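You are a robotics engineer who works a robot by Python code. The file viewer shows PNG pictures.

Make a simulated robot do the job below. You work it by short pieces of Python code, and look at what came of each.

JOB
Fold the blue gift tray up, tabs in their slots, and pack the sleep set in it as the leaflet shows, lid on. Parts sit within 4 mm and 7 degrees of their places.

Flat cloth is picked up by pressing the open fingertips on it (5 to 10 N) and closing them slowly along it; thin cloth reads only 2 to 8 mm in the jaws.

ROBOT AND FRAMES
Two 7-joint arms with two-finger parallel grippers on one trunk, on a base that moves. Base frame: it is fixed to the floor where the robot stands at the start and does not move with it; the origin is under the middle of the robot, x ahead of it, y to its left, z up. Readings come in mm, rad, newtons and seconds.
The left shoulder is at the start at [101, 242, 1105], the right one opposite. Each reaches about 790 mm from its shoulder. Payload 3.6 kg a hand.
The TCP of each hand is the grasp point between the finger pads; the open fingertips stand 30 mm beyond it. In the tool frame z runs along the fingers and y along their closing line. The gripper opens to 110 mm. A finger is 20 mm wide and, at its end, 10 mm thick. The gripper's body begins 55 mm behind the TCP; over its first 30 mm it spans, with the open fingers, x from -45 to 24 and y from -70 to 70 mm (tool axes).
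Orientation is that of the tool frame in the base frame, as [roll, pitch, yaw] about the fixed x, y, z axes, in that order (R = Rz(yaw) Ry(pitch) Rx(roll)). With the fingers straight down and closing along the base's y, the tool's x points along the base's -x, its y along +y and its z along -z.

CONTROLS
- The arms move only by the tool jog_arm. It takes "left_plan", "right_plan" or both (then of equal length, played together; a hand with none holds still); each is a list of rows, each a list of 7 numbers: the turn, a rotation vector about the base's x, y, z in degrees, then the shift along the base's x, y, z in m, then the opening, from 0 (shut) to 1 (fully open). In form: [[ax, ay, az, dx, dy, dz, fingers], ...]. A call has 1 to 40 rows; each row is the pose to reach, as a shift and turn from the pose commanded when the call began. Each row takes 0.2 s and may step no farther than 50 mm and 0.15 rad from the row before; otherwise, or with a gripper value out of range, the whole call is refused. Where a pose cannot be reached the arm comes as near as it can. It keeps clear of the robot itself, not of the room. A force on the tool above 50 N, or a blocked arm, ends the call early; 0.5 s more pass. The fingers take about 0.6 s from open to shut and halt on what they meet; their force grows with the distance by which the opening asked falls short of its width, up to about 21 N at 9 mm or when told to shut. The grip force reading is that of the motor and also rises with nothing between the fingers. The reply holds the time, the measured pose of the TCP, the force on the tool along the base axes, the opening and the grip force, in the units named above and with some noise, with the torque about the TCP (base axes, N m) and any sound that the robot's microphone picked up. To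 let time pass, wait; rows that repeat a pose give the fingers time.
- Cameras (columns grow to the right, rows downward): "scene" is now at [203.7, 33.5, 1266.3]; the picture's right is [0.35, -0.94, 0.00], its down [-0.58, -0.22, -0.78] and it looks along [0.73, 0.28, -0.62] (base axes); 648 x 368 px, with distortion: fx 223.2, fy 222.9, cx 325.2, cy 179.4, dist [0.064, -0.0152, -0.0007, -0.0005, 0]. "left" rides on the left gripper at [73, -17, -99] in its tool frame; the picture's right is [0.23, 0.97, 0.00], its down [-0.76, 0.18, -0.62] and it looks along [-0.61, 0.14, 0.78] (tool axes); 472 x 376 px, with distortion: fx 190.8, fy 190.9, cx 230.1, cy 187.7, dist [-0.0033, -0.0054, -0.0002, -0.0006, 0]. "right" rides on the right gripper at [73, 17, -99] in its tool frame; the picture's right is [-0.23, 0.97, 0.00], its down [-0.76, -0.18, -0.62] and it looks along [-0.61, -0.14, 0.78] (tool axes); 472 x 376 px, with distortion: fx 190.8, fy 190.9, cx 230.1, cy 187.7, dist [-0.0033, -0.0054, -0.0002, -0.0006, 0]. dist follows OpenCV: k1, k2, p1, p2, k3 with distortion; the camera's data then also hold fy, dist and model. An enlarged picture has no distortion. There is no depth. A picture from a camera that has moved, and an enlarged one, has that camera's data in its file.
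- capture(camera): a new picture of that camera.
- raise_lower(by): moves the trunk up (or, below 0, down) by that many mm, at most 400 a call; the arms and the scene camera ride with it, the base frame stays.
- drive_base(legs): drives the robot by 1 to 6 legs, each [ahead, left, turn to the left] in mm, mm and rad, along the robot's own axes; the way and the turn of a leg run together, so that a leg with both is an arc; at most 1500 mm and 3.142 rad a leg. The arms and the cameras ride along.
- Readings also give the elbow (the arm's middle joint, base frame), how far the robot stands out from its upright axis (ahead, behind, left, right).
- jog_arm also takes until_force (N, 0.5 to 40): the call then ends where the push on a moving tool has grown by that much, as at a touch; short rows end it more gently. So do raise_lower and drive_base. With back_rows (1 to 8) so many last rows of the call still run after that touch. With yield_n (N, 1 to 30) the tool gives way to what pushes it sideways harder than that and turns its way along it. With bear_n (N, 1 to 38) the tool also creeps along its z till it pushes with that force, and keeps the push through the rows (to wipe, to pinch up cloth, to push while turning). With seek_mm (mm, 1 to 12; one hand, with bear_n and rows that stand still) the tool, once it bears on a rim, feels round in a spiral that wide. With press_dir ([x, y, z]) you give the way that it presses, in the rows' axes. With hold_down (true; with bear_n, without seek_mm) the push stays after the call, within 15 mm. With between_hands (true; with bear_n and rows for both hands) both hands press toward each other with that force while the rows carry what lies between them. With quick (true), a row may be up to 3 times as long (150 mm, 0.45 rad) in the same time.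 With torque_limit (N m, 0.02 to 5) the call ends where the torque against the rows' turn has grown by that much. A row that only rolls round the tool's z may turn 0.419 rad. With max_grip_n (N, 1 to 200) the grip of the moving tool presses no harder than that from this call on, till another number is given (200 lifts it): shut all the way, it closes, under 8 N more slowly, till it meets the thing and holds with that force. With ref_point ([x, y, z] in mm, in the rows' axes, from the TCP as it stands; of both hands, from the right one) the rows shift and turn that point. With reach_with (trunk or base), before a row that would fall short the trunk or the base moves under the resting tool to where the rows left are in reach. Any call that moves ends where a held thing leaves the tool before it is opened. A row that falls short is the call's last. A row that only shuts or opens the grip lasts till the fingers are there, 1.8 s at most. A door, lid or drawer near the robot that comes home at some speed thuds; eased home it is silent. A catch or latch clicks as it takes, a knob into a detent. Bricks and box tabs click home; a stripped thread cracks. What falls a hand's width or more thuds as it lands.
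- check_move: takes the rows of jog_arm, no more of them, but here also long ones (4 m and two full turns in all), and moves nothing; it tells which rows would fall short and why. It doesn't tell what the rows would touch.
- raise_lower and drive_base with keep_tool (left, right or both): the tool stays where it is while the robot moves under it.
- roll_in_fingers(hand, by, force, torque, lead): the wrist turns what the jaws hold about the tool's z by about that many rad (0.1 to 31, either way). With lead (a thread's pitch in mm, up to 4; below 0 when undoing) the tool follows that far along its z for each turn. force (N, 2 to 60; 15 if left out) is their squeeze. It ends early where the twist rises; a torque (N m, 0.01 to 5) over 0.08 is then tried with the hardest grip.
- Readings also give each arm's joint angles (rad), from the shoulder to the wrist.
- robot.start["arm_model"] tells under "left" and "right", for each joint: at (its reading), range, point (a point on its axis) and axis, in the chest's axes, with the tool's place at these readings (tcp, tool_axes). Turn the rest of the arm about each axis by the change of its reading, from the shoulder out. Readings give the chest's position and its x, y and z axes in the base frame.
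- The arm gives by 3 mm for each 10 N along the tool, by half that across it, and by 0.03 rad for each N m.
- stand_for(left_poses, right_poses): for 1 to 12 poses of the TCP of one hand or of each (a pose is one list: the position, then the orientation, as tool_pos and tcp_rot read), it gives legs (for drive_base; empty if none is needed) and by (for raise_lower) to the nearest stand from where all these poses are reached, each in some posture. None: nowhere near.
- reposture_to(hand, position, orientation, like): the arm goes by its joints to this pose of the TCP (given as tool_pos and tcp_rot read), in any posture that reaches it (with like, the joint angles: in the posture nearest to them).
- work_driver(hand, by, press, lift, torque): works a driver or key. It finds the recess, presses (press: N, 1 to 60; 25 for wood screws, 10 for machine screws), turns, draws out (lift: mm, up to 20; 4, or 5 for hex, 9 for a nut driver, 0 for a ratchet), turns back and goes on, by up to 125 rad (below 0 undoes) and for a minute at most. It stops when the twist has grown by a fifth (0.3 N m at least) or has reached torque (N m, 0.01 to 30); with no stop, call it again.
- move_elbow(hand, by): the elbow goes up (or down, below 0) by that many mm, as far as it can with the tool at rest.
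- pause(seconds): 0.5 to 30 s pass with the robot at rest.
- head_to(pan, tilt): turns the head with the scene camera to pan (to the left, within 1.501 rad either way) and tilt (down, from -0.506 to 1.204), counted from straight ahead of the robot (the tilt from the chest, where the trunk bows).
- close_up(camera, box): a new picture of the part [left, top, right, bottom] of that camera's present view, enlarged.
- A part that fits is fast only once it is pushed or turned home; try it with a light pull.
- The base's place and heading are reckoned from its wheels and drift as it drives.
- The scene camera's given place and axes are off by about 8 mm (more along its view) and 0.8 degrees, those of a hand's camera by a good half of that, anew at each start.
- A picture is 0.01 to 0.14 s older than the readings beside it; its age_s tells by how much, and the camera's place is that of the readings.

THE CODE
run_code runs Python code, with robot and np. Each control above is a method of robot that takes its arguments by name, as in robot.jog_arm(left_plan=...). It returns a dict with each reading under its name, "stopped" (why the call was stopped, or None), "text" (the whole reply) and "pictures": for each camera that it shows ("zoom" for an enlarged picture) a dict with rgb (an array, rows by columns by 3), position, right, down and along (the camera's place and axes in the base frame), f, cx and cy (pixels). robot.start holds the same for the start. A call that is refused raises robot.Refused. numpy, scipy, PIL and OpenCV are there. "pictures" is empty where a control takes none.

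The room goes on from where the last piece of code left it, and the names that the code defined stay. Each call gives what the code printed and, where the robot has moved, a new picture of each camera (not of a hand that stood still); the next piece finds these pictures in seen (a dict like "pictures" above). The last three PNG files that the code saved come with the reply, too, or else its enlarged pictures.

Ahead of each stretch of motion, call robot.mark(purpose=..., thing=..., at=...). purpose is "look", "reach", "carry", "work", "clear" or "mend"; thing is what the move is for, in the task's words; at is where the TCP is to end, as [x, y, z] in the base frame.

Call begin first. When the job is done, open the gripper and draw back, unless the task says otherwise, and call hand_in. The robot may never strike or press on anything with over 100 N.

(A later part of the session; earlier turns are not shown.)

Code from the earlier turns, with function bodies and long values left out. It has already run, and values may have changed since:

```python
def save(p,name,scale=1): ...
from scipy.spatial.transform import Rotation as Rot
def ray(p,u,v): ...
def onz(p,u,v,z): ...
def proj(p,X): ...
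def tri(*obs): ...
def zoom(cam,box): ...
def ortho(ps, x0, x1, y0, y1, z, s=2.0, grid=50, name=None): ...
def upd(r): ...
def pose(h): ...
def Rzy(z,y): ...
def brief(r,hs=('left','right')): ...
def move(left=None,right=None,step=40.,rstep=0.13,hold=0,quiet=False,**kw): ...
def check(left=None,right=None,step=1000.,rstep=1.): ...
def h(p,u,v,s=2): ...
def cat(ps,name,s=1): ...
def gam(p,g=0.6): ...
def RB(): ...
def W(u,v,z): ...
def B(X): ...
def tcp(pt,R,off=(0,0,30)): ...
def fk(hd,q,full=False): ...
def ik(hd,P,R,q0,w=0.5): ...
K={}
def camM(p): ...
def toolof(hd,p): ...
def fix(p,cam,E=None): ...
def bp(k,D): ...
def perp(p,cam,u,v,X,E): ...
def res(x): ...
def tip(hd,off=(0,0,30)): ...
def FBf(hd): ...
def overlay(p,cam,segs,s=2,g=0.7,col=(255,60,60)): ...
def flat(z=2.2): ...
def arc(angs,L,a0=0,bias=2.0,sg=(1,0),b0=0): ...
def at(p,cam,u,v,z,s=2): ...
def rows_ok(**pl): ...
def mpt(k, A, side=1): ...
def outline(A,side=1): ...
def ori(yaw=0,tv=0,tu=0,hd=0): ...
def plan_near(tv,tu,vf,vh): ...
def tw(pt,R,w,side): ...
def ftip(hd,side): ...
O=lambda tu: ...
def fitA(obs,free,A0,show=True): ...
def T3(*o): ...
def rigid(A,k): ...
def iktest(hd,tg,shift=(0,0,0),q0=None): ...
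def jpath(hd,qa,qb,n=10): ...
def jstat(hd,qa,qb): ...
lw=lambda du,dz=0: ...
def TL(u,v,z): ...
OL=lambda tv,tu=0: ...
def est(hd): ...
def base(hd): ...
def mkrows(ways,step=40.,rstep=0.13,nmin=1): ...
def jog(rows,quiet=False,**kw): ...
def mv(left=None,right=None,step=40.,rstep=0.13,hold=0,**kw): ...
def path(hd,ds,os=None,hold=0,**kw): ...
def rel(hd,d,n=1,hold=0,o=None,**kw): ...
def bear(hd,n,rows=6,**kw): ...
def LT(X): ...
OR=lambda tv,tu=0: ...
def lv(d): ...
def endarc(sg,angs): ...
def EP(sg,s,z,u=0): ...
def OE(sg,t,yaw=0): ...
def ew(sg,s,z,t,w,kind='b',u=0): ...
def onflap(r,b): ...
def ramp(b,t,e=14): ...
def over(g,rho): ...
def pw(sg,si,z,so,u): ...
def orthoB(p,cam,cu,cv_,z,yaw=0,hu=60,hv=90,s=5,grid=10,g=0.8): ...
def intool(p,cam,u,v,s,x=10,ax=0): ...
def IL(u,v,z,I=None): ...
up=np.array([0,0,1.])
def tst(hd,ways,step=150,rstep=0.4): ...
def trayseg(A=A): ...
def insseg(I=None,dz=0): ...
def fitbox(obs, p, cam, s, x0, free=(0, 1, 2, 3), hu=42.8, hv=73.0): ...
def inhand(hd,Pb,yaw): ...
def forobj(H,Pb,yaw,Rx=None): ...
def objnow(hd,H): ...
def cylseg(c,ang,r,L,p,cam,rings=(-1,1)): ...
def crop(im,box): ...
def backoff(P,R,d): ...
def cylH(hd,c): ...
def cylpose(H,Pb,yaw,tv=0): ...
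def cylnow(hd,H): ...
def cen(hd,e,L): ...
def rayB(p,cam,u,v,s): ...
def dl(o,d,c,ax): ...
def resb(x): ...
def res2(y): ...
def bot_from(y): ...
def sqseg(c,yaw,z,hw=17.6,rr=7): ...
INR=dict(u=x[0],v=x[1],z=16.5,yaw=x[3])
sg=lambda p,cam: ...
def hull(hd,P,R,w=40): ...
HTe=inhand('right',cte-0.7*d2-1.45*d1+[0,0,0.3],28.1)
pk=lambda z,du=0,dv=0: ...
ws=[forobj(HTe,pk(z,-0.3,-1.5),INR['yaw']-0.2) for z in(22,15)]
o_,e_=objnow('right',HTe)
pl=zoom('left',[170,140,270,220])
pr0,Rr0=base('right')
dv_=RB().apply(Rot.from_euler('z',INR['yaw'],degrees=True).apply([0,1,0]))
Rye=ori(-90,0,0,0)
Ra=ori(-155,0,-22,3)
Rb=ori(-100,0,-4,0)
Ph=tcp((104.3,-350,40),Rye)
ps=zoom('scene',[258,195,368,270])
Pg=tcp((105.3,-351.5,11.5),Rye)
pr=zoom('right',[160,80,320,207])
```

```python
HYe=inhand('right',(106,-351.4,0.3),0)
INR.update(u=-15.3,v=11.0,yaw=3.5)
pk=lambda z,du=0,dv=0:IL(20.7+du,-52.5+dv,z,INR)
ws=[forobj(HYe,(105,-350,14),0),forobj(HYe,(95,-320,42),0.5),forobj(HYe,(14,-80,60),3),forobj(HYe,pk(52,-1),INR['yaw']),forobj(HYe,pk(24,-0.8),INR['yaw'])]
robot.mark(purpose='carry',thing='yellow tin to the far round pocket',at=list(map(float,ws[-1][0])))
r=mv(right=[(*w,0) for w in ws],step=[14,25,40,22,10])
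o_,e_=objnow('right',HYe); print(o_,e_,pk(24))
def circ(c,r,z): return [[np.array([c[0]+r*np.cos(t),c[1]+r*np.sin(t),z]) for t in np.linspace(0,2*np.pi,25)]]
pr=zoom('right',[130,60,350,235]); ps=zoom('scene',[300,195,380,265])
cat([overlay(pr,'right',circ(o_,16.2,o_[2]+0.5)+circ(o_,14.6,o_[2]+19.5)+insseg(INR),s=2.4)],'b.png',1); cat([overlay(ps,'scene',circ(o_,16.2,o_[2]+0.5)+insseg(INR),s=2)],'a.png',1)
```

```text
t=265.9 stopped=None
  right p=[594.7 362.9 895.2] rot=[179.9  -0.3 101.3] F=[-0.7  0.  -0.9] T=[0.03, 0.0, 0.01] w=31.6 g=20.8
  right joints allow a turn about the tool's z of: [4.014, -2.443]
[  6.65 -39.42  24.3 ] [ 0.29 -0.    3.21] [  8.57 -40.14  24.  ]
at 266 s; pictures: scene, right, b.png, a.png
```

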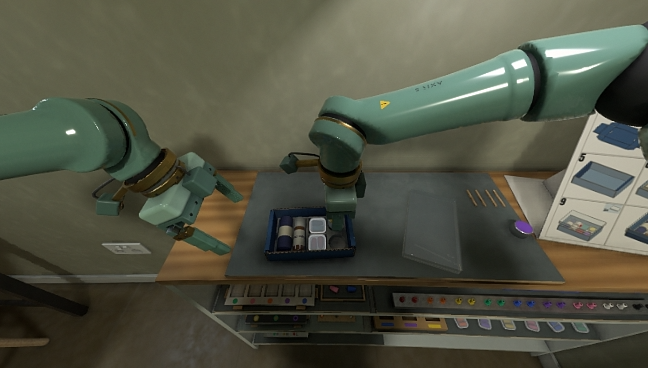

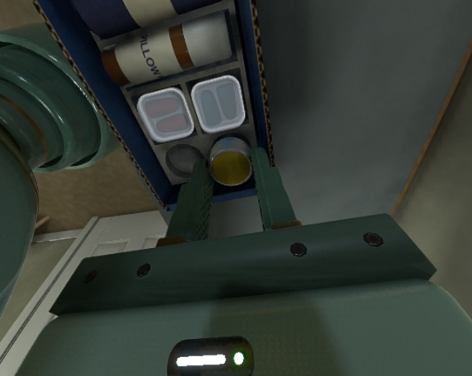

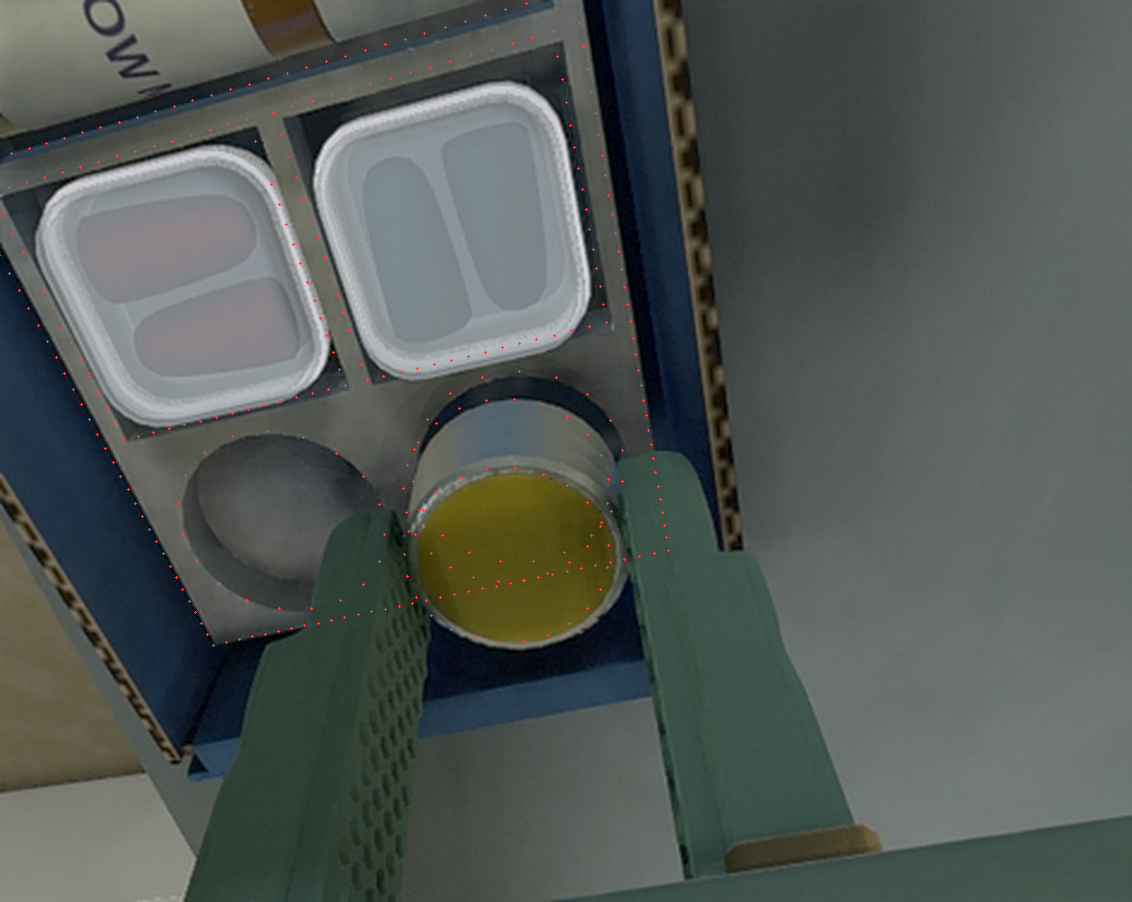

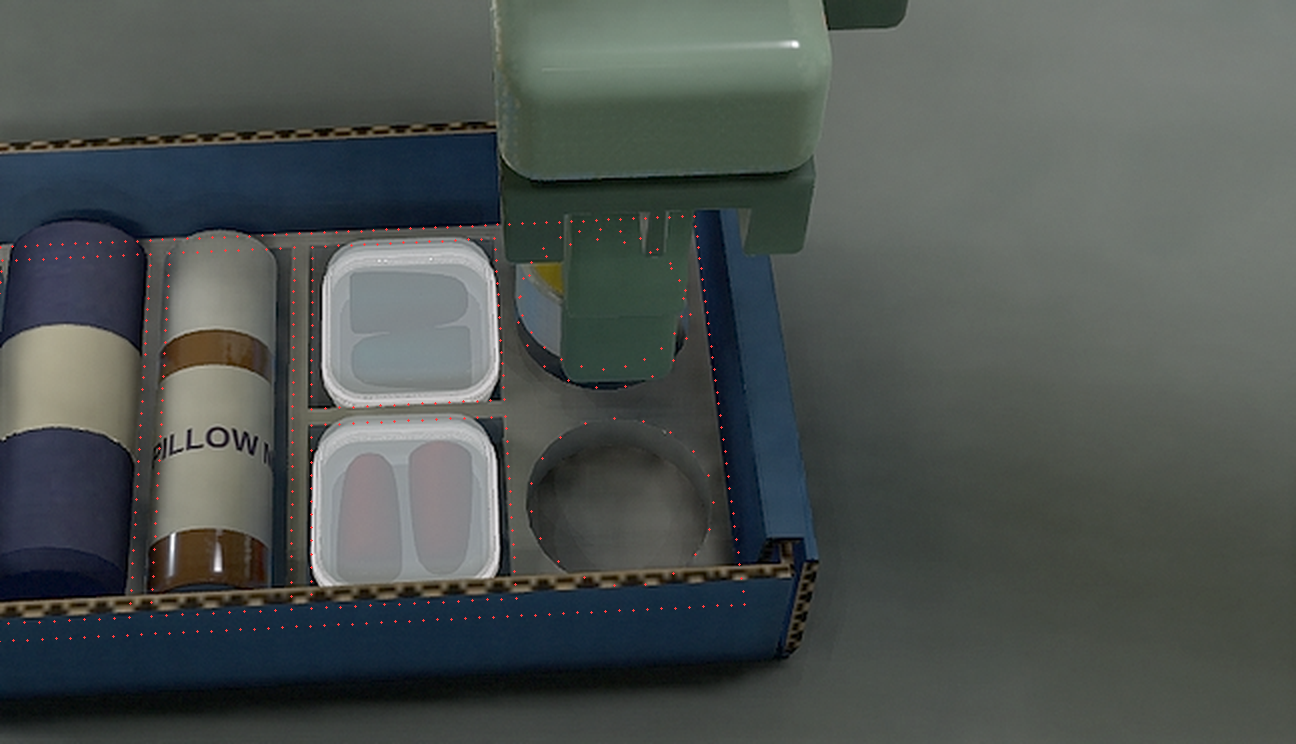

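```python
ws=[forobj(HYe,pk(z,-0.2,-0.1),INR['yaw']) for z in(21,5.5)]
robot.mark(purpose='carry',thing='yellow tin into the far round pocket',at=list(map(float,ws[-1][0])))
r=mv(right=[(*w,0) for w in ws],step=[1.5,2.2],until_force=3)
o_,e_=objnow('right',HYe); print(o_,e_,pk(6))
pr=zoom('right',[130,60,350,235])
cat([overlay(pr,'right',circ(o_,14.6,o_[2]+19.5)+insseg(INR),s=2.4)],'b.png',1)
```

```text
t=268.7 stopped=stopped in row 11 (right hand): the force on the tool changed by as much as was asked; the commanded pose now lies on the row's line, as far along as the tool got
  right p=[596.4 363.6 879.1] rot=[179.9   0.  101.7] F=[-0.6  0.3  1.2] T=[-0.02, 0.02, 0.0] w=31.6 g=20.5
  right joints allow a turn about the tool's z of: [4.014, -2.443] | stopped in row 11 (right hand): the force on the tool changed by as much as was asked; the commanded pose now lies on the row's line, as far along as the tool got
[  8.44 -39.17   8.2 ] [0.   0.   3.61] [  8.57 -40.14   6.  ]
at 269 s; pictures: scene, right, b.png
```

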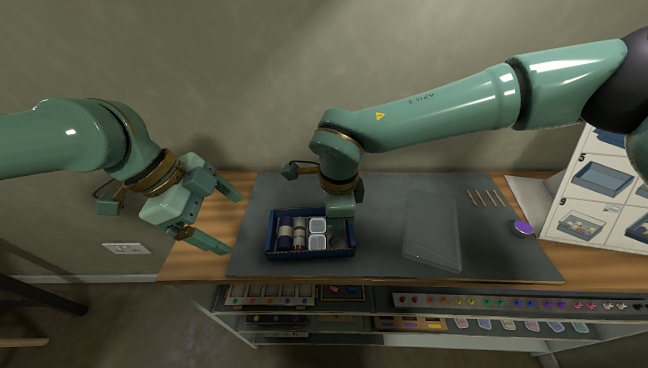

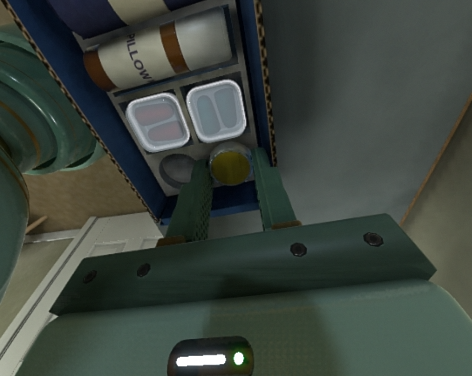

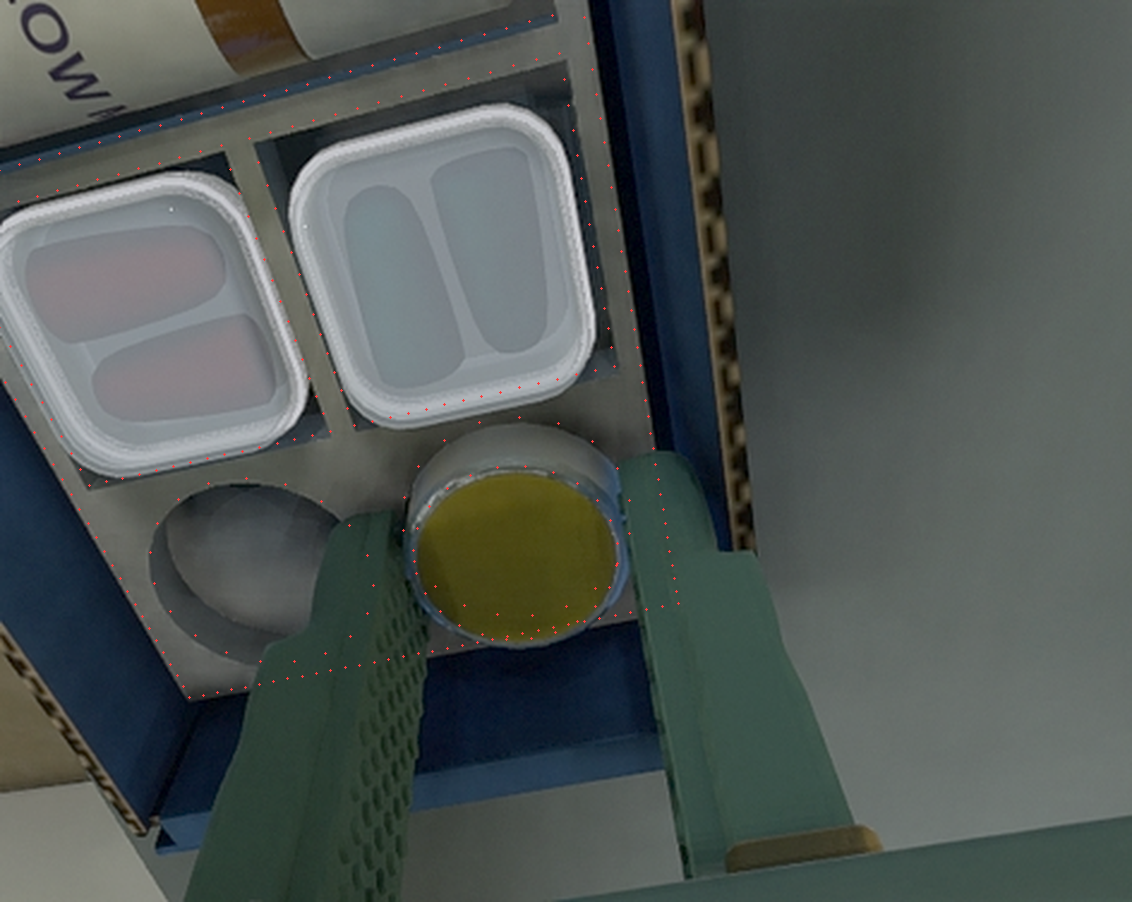

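```python
pr0,Rr0=base('right'); du_=RB().apply(Rot.from_euler('z',INR['yaw'],degrees=True).apply([1,0,0]))
robot.mark(purpose='clear',thing='yellow tin',at=list(map(float,pr0+42*up)))
r=mv(right=[(pr0-0.6*du_,Rr0,35.2)]*3+[(pr0-1.0*du_+10*up,Rr0,35.2),(pr0-1.0*du_+40*up,Rr0,35.2)],step=[5,5,5,6,16])
K['r_top2']=zoom('right',[100,0,370,215])
Rpu=ori(-90,9,0,0); Ra=ori(-90,3,0,2)
Ph=tcp((9,-425,42),Rpu)
robot.mark(purpose='reach',thing='purple tin',at=list(map(float,Ph)))
r=mv(right=[(tcp((8,-90,68),Ra),Ra,40),(tcp((9,-390,58),Rpu),Rpu,46),(Ph,Rpu,46)],step=[30,43,20])
pr=zoom('right',[160,80,320,207]); K['r_pu']=pr; ps=zoom('scene',[258,195,368,270]); K['s_tray5']=ps; K['r_lid11']=zoom('right',[100,0,400,130])
cat([orthoB(pr,'right',9,-428,1,0,30,30,10),orthoB(pr,'right',9,-428,19.8,0,30,30,10)],'b.png',1.1)
cat([overlay(ps,'scene',insseg(INR),s=2.2)],'a.png',1)
print(B(fix(pr,'right')['position']))
```

```text
t=270.6 stopped=None
  right p=[596.3 362.6 919.2] rot=[-180.     0.   101.7] F=[ 0.1 -0.1 -0.2] T=[-0.03, 0.04, 0.01] w=35.7 g=0.0
  right joints allow a turn about the tool's z of: [3.665, -2.269]
t=273.2 stopped=None
  right p=[651.8 -10.9 900.1] rot=[179.6   8.9  98.1] F=[ 0.  -0.1 -0.7] T=[0.02, 0.0, 0.02] w=45.5 g=0.1
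  right joints allow a turn about the tool's z of: [4.538, -1.571]
[  23.67 -327.71  154.24]
at 273 s; pictures: scene, right, b.png, a.png
```

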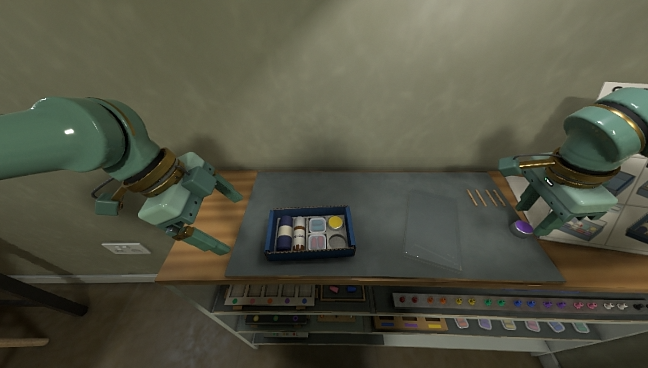

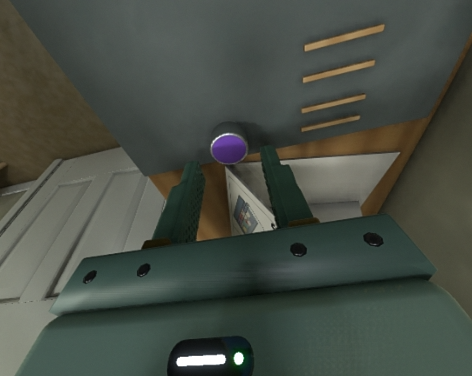

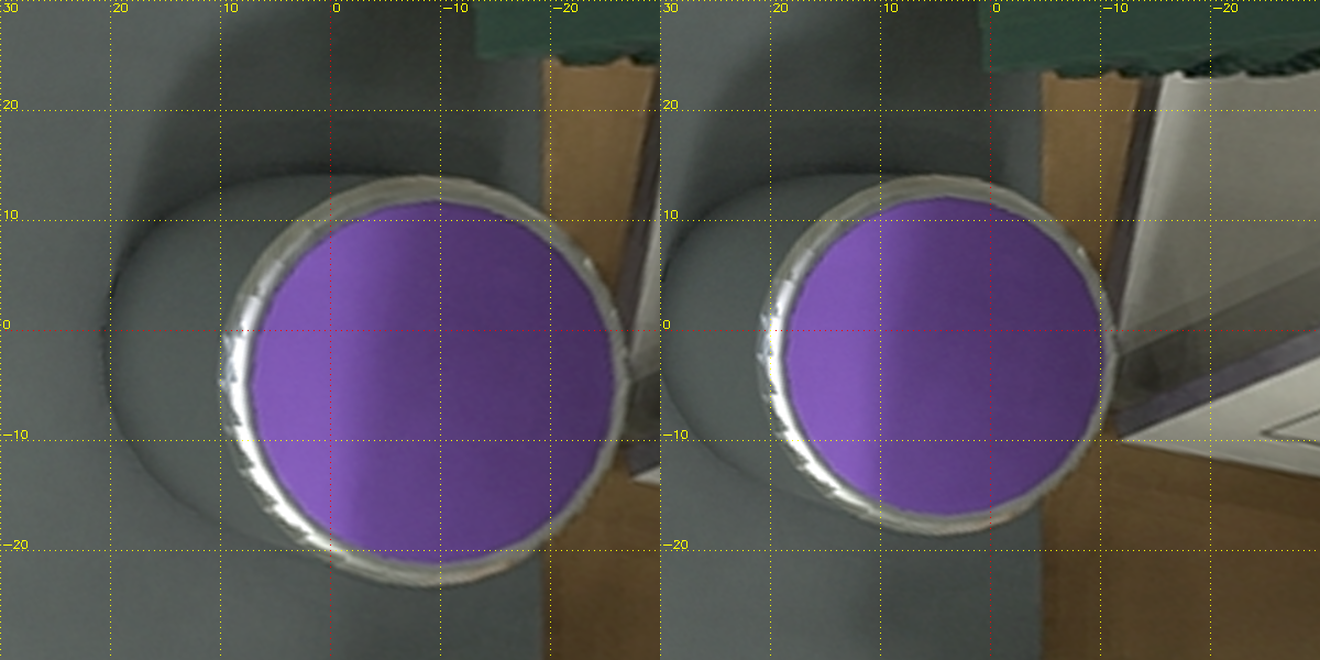

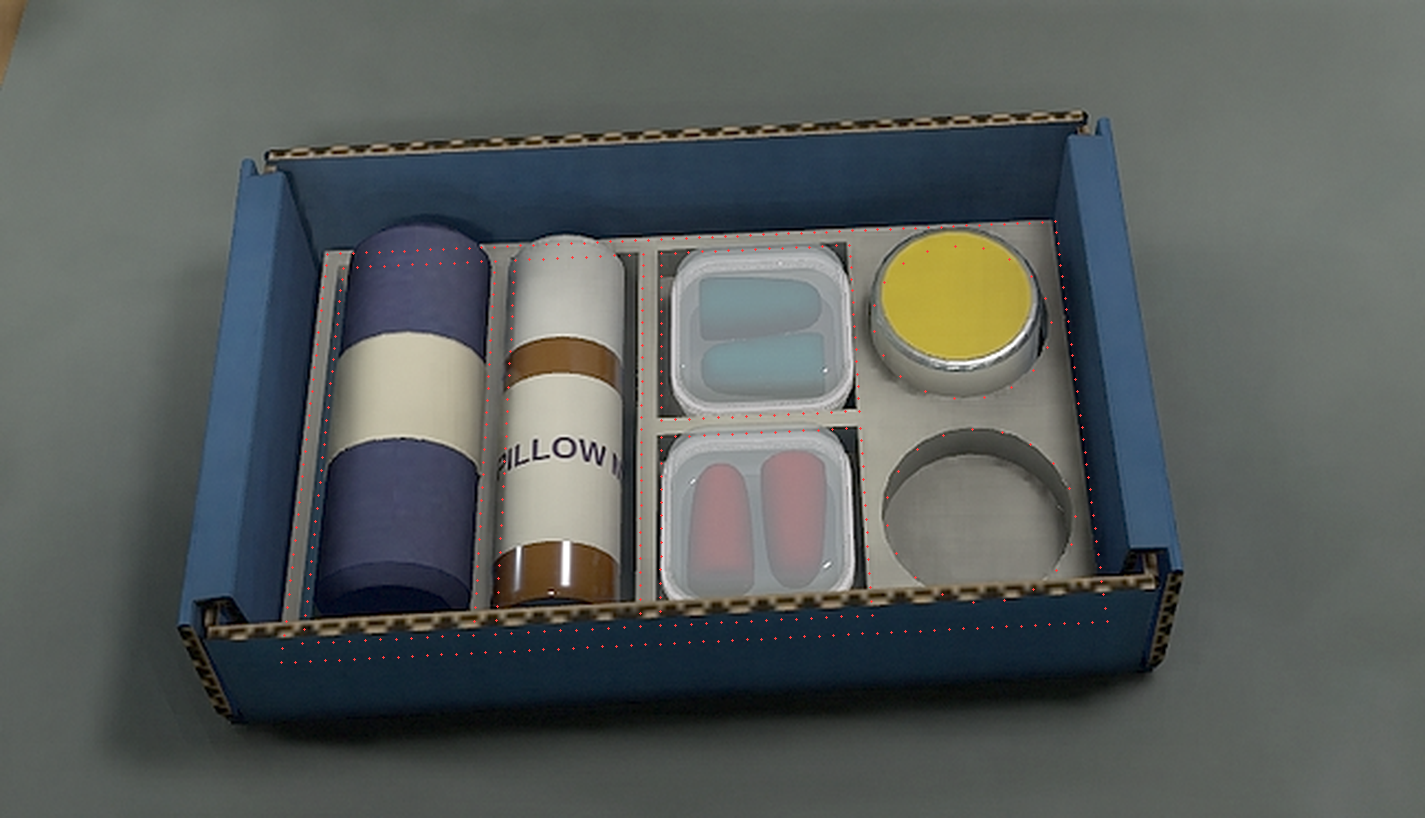

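```python
Pg=tcp((7.2,-423.6,13.0),Rpu)
robot.mark(purpose='reach',thing='purple tin',at=list(map(float,Pg)))
r=mv(right=[(Pg+9*up,Rpu,43),(Pg,Rpu,39),(Pg,Rpu,30),(Pg,Rpu,20)],step=[20,4.5,5,5],hold=2)
print(tip('right'))
pr=zoom('right',[160,80,320,207]); K['r_pu2']=pr
cat([orthoB(pr,'right',7,-424,1,0,30,30,10),orthoB(pr,'right',7,-424,19.8,0,30,30,10)],'b.png',1.2)
print(B(fix(pr,'right')['position']))
```

```text
t=275.2 stopped=None
  right p=[650.6 -12.6 872.1] rot=[180.    9.1  98.1] F=[ 0.2 -0.5  1.1] T=[0.01, -0.02, 0.02] w=31.3 g=20.8
  right joints allow a turn about the tool's z of: [4.538, -1.745]
[   7.67 -424.59   12.47]
[  24.9  -329.71  125.53]
at 275 s; pictures: scene, right, b.png
```

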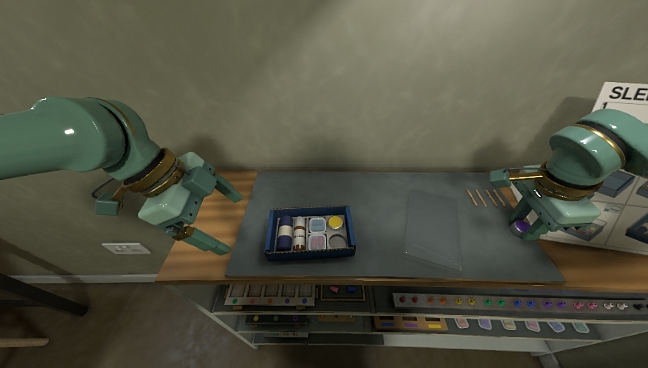

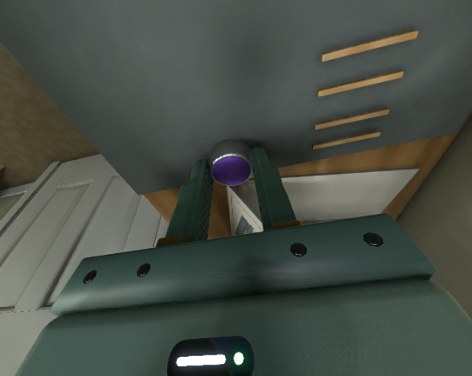

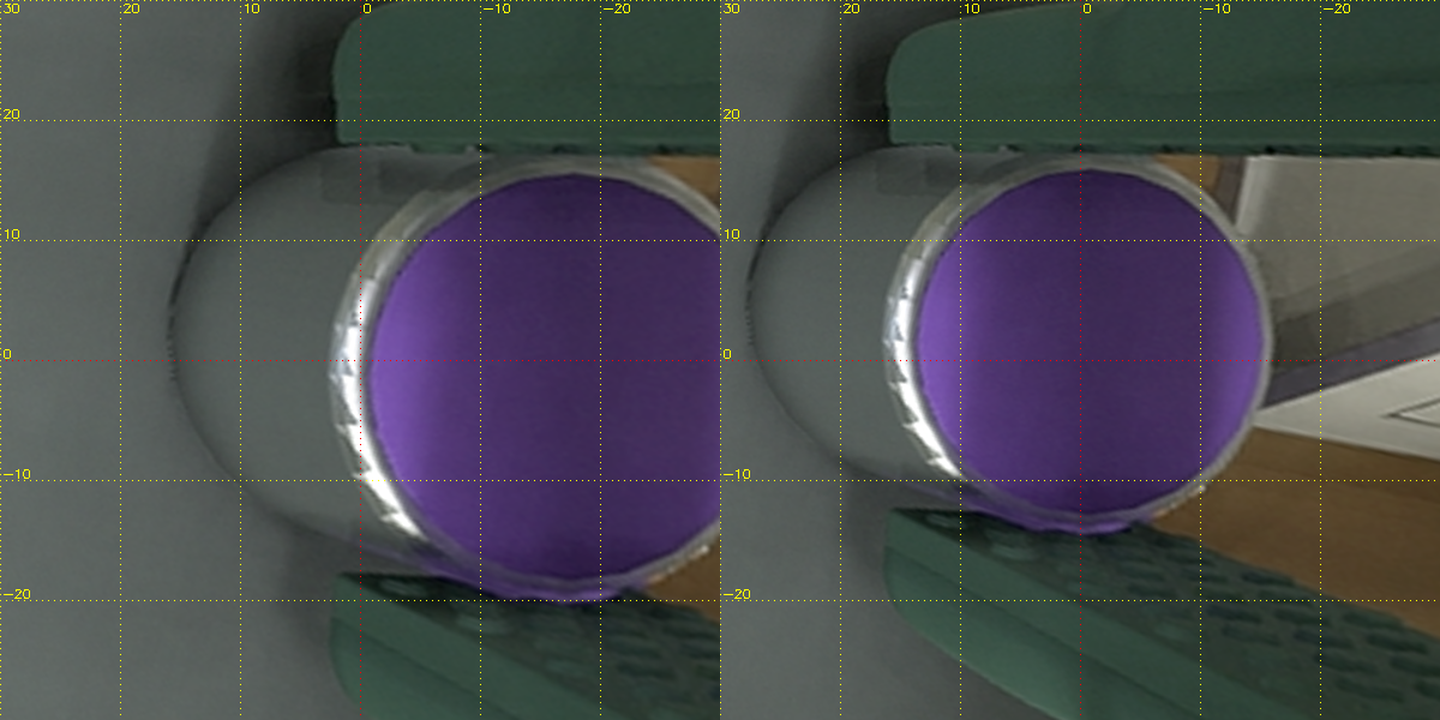

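```python
HPu=inhand('right',(8.4,-424.3,0.3),0)
INR.update(u=-15.3,v=10.7,yaw=3.7)
pk=lambda z,du=0,dv=0:IL(-20.7+du,-52.5+dv,z,INR)
ws=[forobj(HPu,(8,-422,14),0),forobj(HPu,(4,-390,42),0.5),forobj(HPu,(-28,-85,60),3),forobj(HPu,pk(52,0.8),INR['yaw']),forobj(HPu,pk(24,0.6),INR['yaw'])]
robot.mark(purpose='carry',thing='purple tin to the near round pocket',at=list(map(float,ws[-1][0])))
r=mv(right=[(*w,0) for w in ws],step=[14,25,40,22,10])
o_,e_=objnow('right',HPu); print(o_,e_,pk(24))
pr=zoom('right',[150,60,370,235]); pl=zoom('left',[170,140,270,220])
cat([overlay(pr,'right',circ(o_,16.2,o_[2]+0.5)+circ(o_,14.6,o_[2]+19.5)+insseg(INR),s=2.4)],'b.png',1); cat([overlay(pl,'left',circ(o_,16.2,o_[2]+0.5)+insseg(INR),s=2)],'a.png',1)
```

```text
t=279.0 stopped=None
  right p=[556.1 359.6 894.9] rot=[180.    9.3 101.6] F=[-0.3  0.2 -0.1] T=[0.02, -0.02, 0.0] w=31.3 g=20.3
  right joints allow a turn about the tool's z of: [4.014, -2.443]
[-31.84 -42.55  23.12] [-0.23  0.    3.5 ] [-32.57 -43.03  24.  ]
at 279 s; pictures: scene, right, b.png, a.png
```

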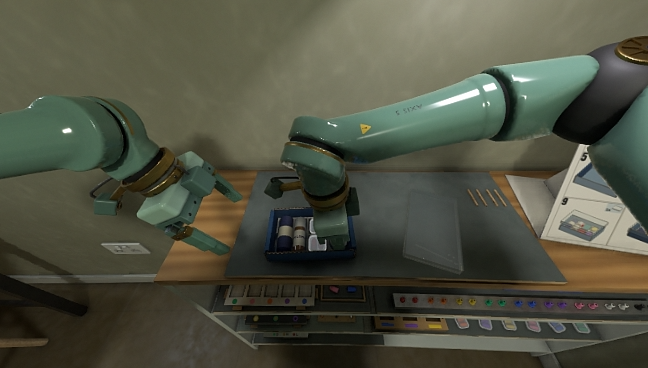

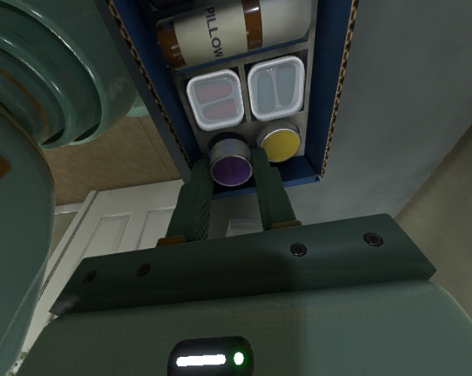

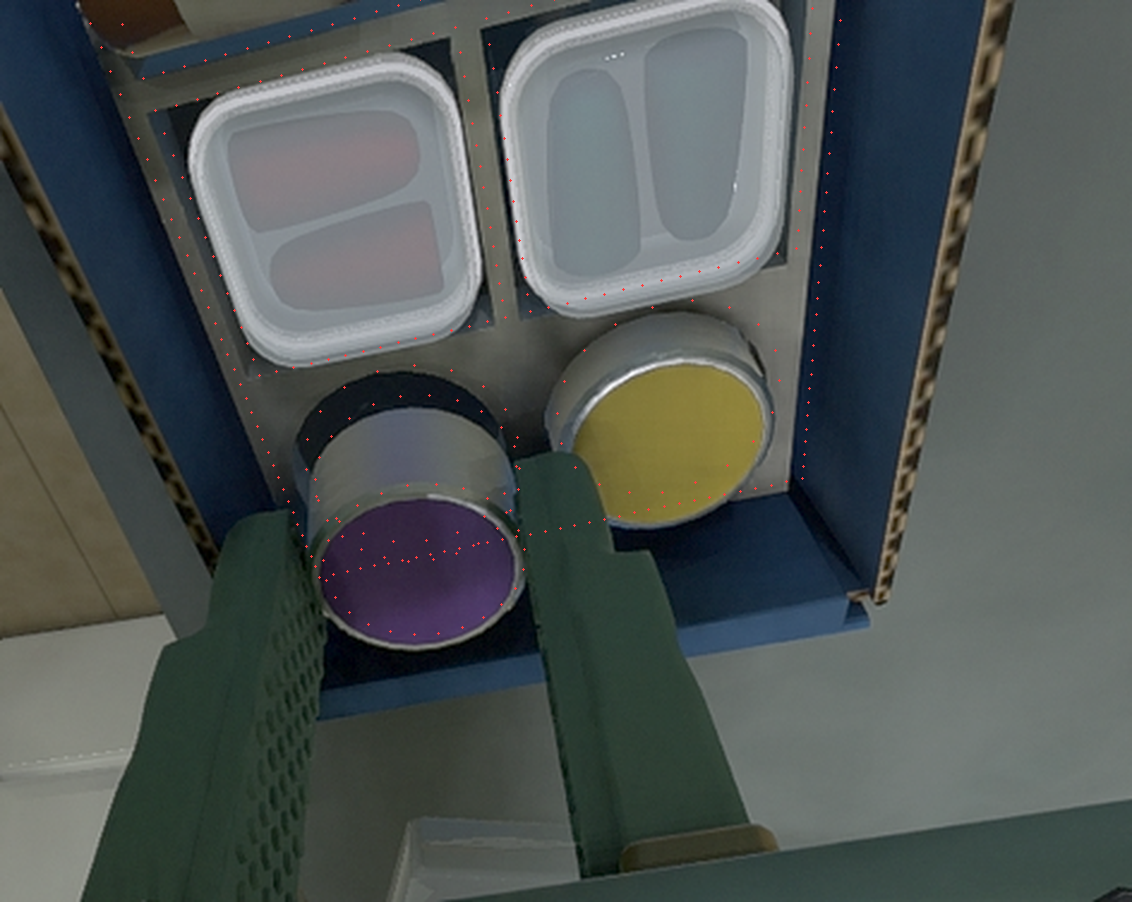

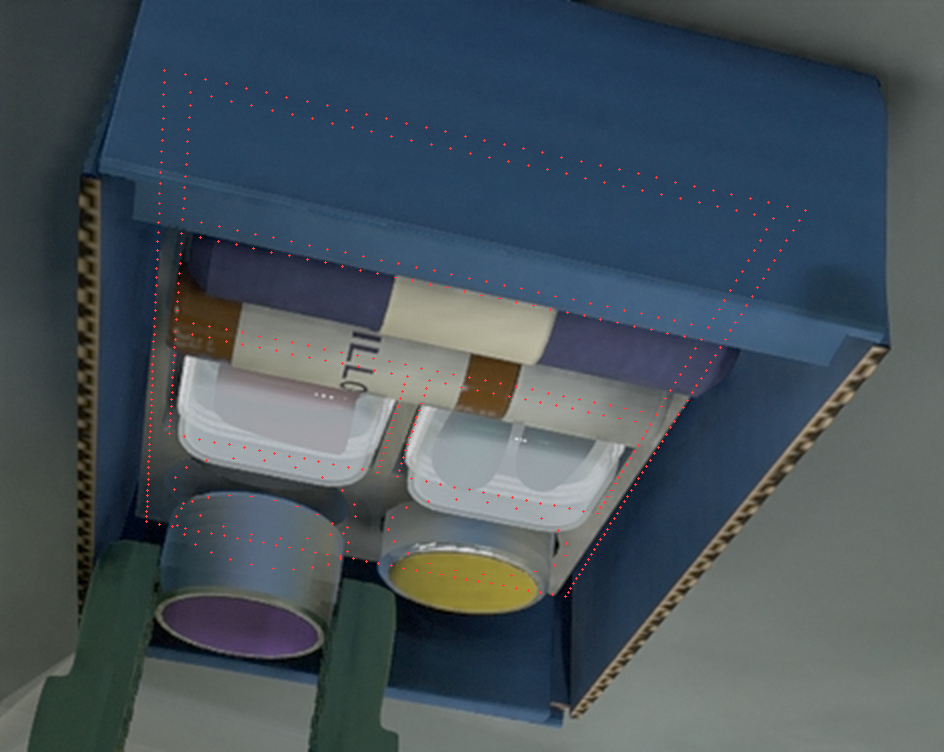

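```python
pl2=zoom('left',[168,185,228,225]); ps=zoom('scene',[315,230,365,265])
cat([gam(pl2,0.55),gam(ps,0.55)],'a.png',1.5)
cat([orthoB(K['r_top'],'right',-15.3,11,16.5,3.5,60,90,7,grid=10,g=0.6)],'b.png',1)
cat([orthoB(pr,'right',-15.3,10.7,16.5,3.7,60,90,7,grid=10,g=0.6)],'c.png',1)
```

```text
at 279 s; pictures: a.png, b.png, c.png
```

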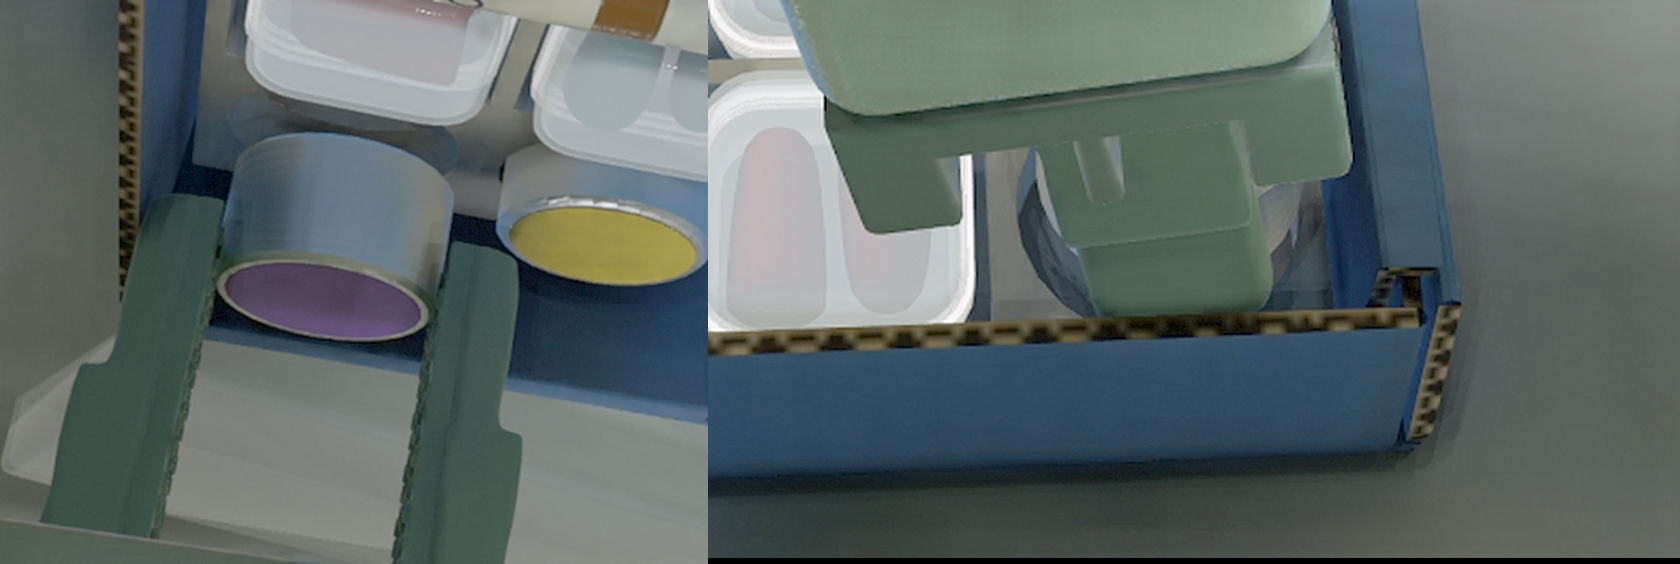

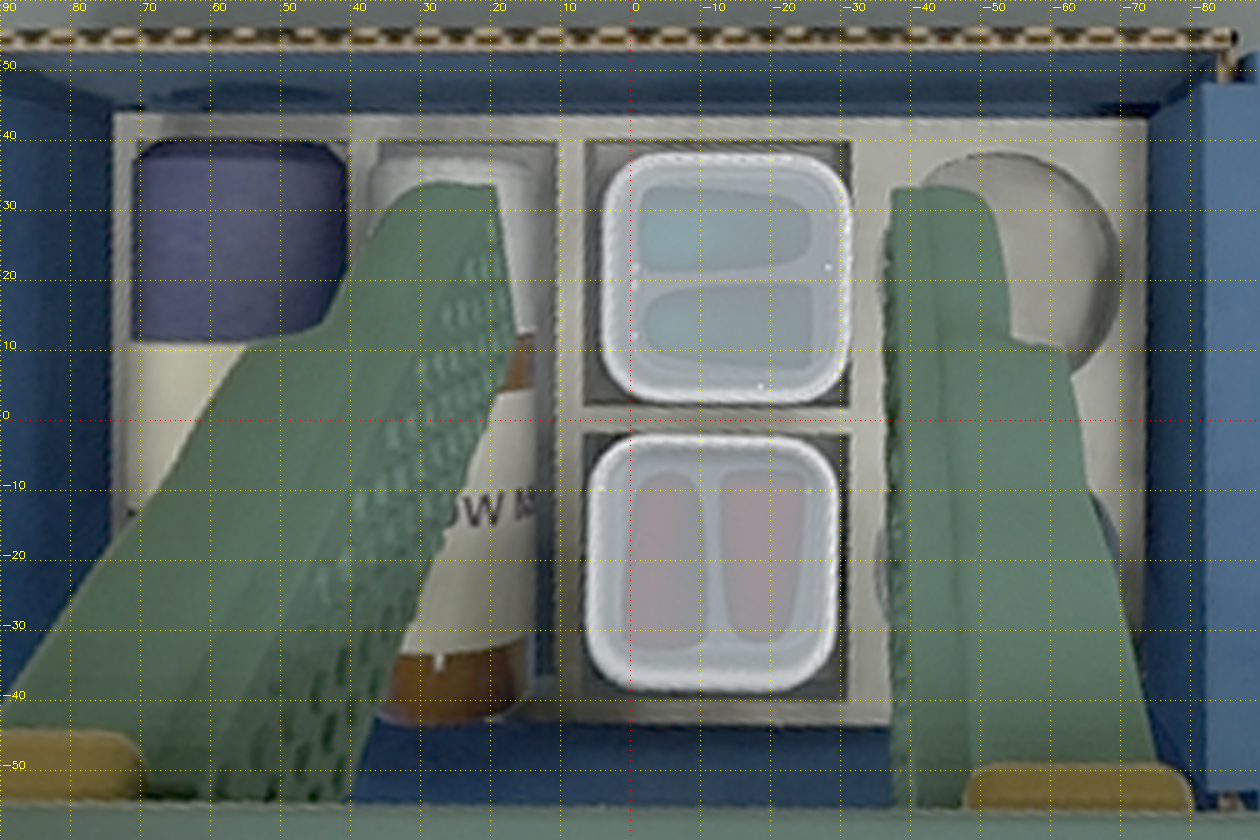

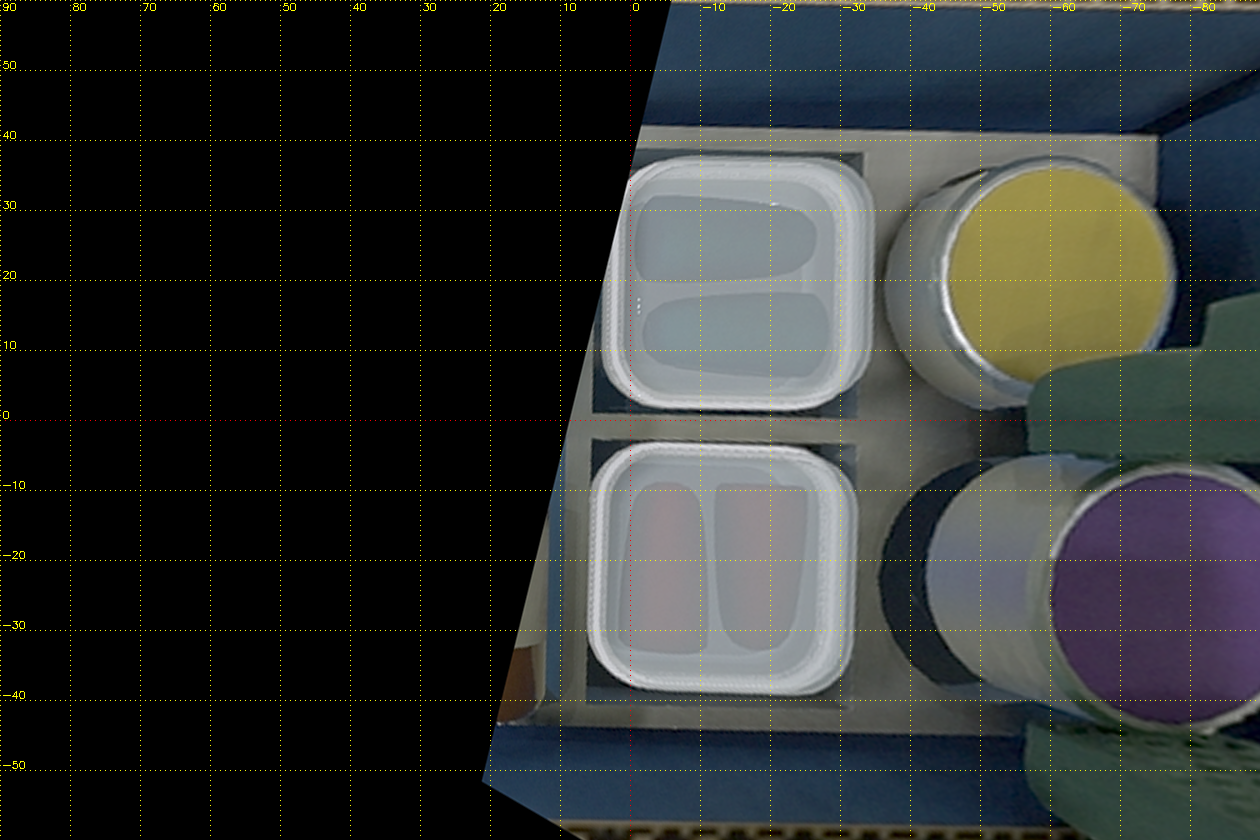

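```python
T4=Rot.from_euler('y',4,degrees=True)
ws=[forobj(HPu,(-33.4,-43.6,21.5),3.2,T4),forobj(HPu,(-33.6,-43.7,10),3.2,T4)]
robot.mark(purpose='carry',thing='purple tin into the near round pocket',at=list(map(float,ws[-1][0])))
r=mv(right=[(*w,0) for w in ws],step=[1.3,1.6],rstep=0.04,until_force=3.5)
o_,e_=objnow('right',HPu); print(o_,e_)
pr=zoom('right',[150,60,370,235]); pl2=zoom('left',[168,175,248,225])
cat([gam(pr,0.6),gam(pl2,0.55)],'b.png',1.7)
cat([orthoB(pr,'right',-15.3,10.7,16.5,3.7,60,90,7,grid=10,g=0.6)],'c.png',1)
```

```text
t=281.2 stopped=stopped in row 9 (right hand): the force on the tool changed by as much as was asked; the commanded pose now lies on the row's line, as far along as the tool got
  right p=[559.6 358.9 890.7] rot=[-176.     9.1  101.9] F=[-0.1  1.1 -1.7] T=[0.01, -0.02, 0.04] w=31.3 g=20.3
  right joints allow a turn about the tool's z of: [4.014, -2.443] | stopped in row 9 (right hand): the force on the tool changed by as much as was asked; the commanded pose now lies on the row's line, as far along as the tool got
[-31.44 -43.75  18.95] [-0.02  4.03  3.2 ]
at 281 s; pictures: scene, right, b.png, c.png
```

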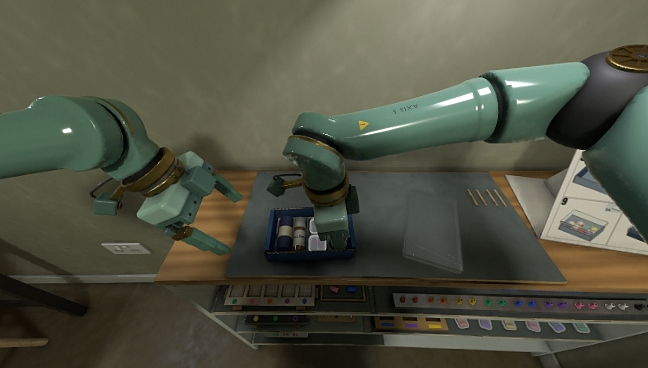

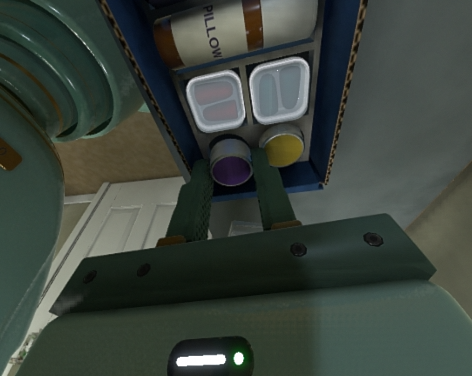

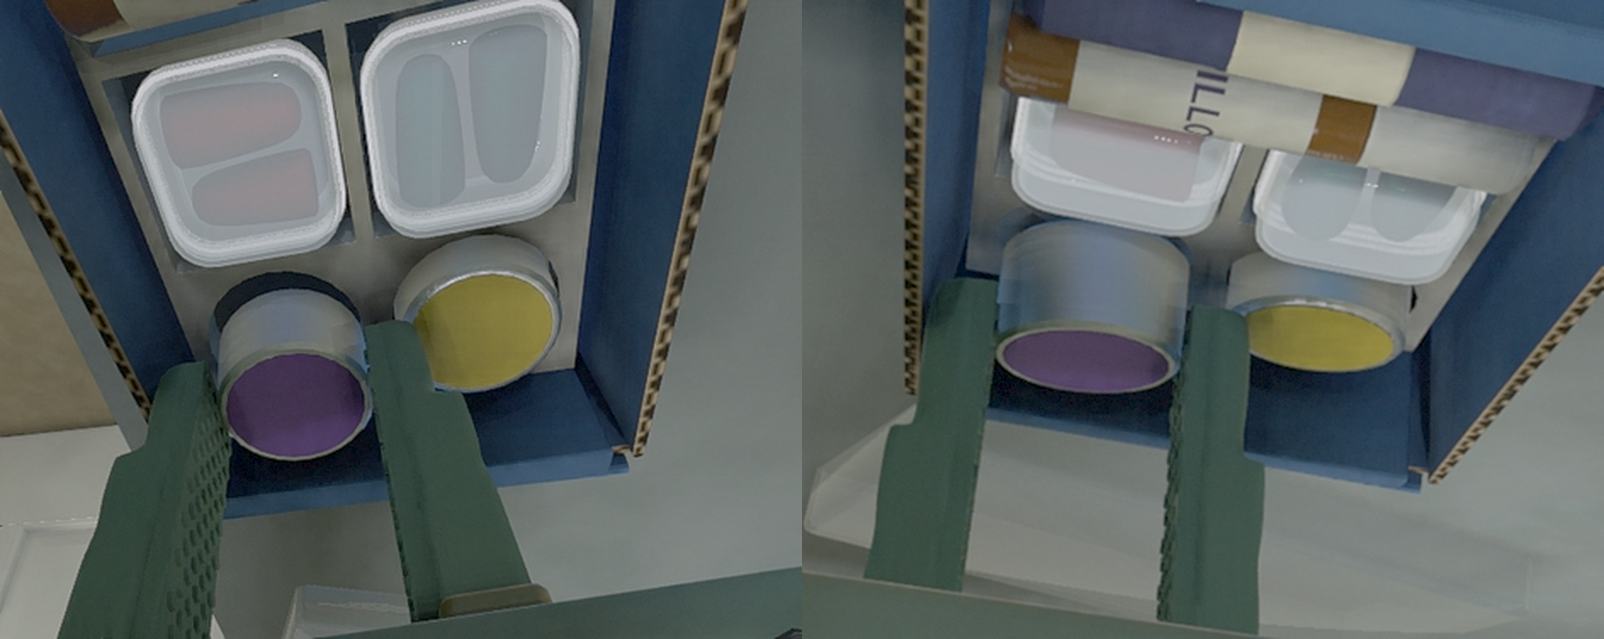

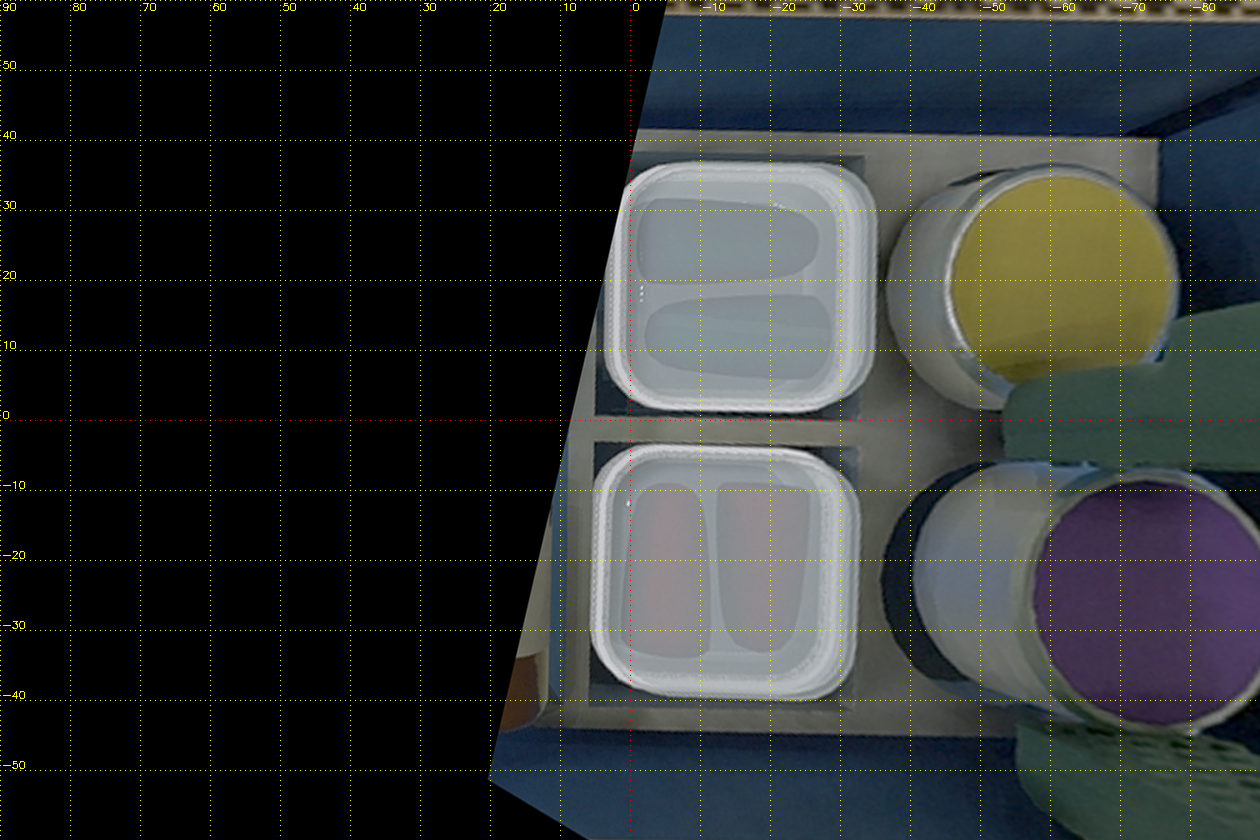

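```python
T8=Rot.from_euler('y',7.5,degrees=True)
w=forobj(HPu,(-34.2,-42.9,20.3),3.2,T8)
robot.mark(purpose='mend',thing='purple tin over its pocket',at=list(map(float,w[0])))
r=mv(right=[(*w,0)],step=2,rstep=0.035)
o_,e_=objnow('right',HPu); print(o_,e_)
pr=zoom('right',[170,80,330,207]); pl2=zoom('left',[168,175,248,225])
cat([gam(pr,0.6),gam(pl2,0.55)],'b.png',1.7)
cat([orthoB(pr,'right',-13,-35,16.5,3.7,45,45,10,grid=10,g=0.5)],'c.png',1)
```

```text
t=282.1 stopped=None
  right p=[555.7 359.6 891. ] rot=[-172.6    8.9  102.6] F=[-0.4  0.7  1.8] T=[0.04, 0.0, -0.03] w=31.3 g=20.4
  right joints allow a turn about the tool's z of: [4.189, -2.269]
[-37.57 -42.6   19.44] [0.05 7.31 3.31]
at 282 s; pictures: scene, right, b.png, c.png
```

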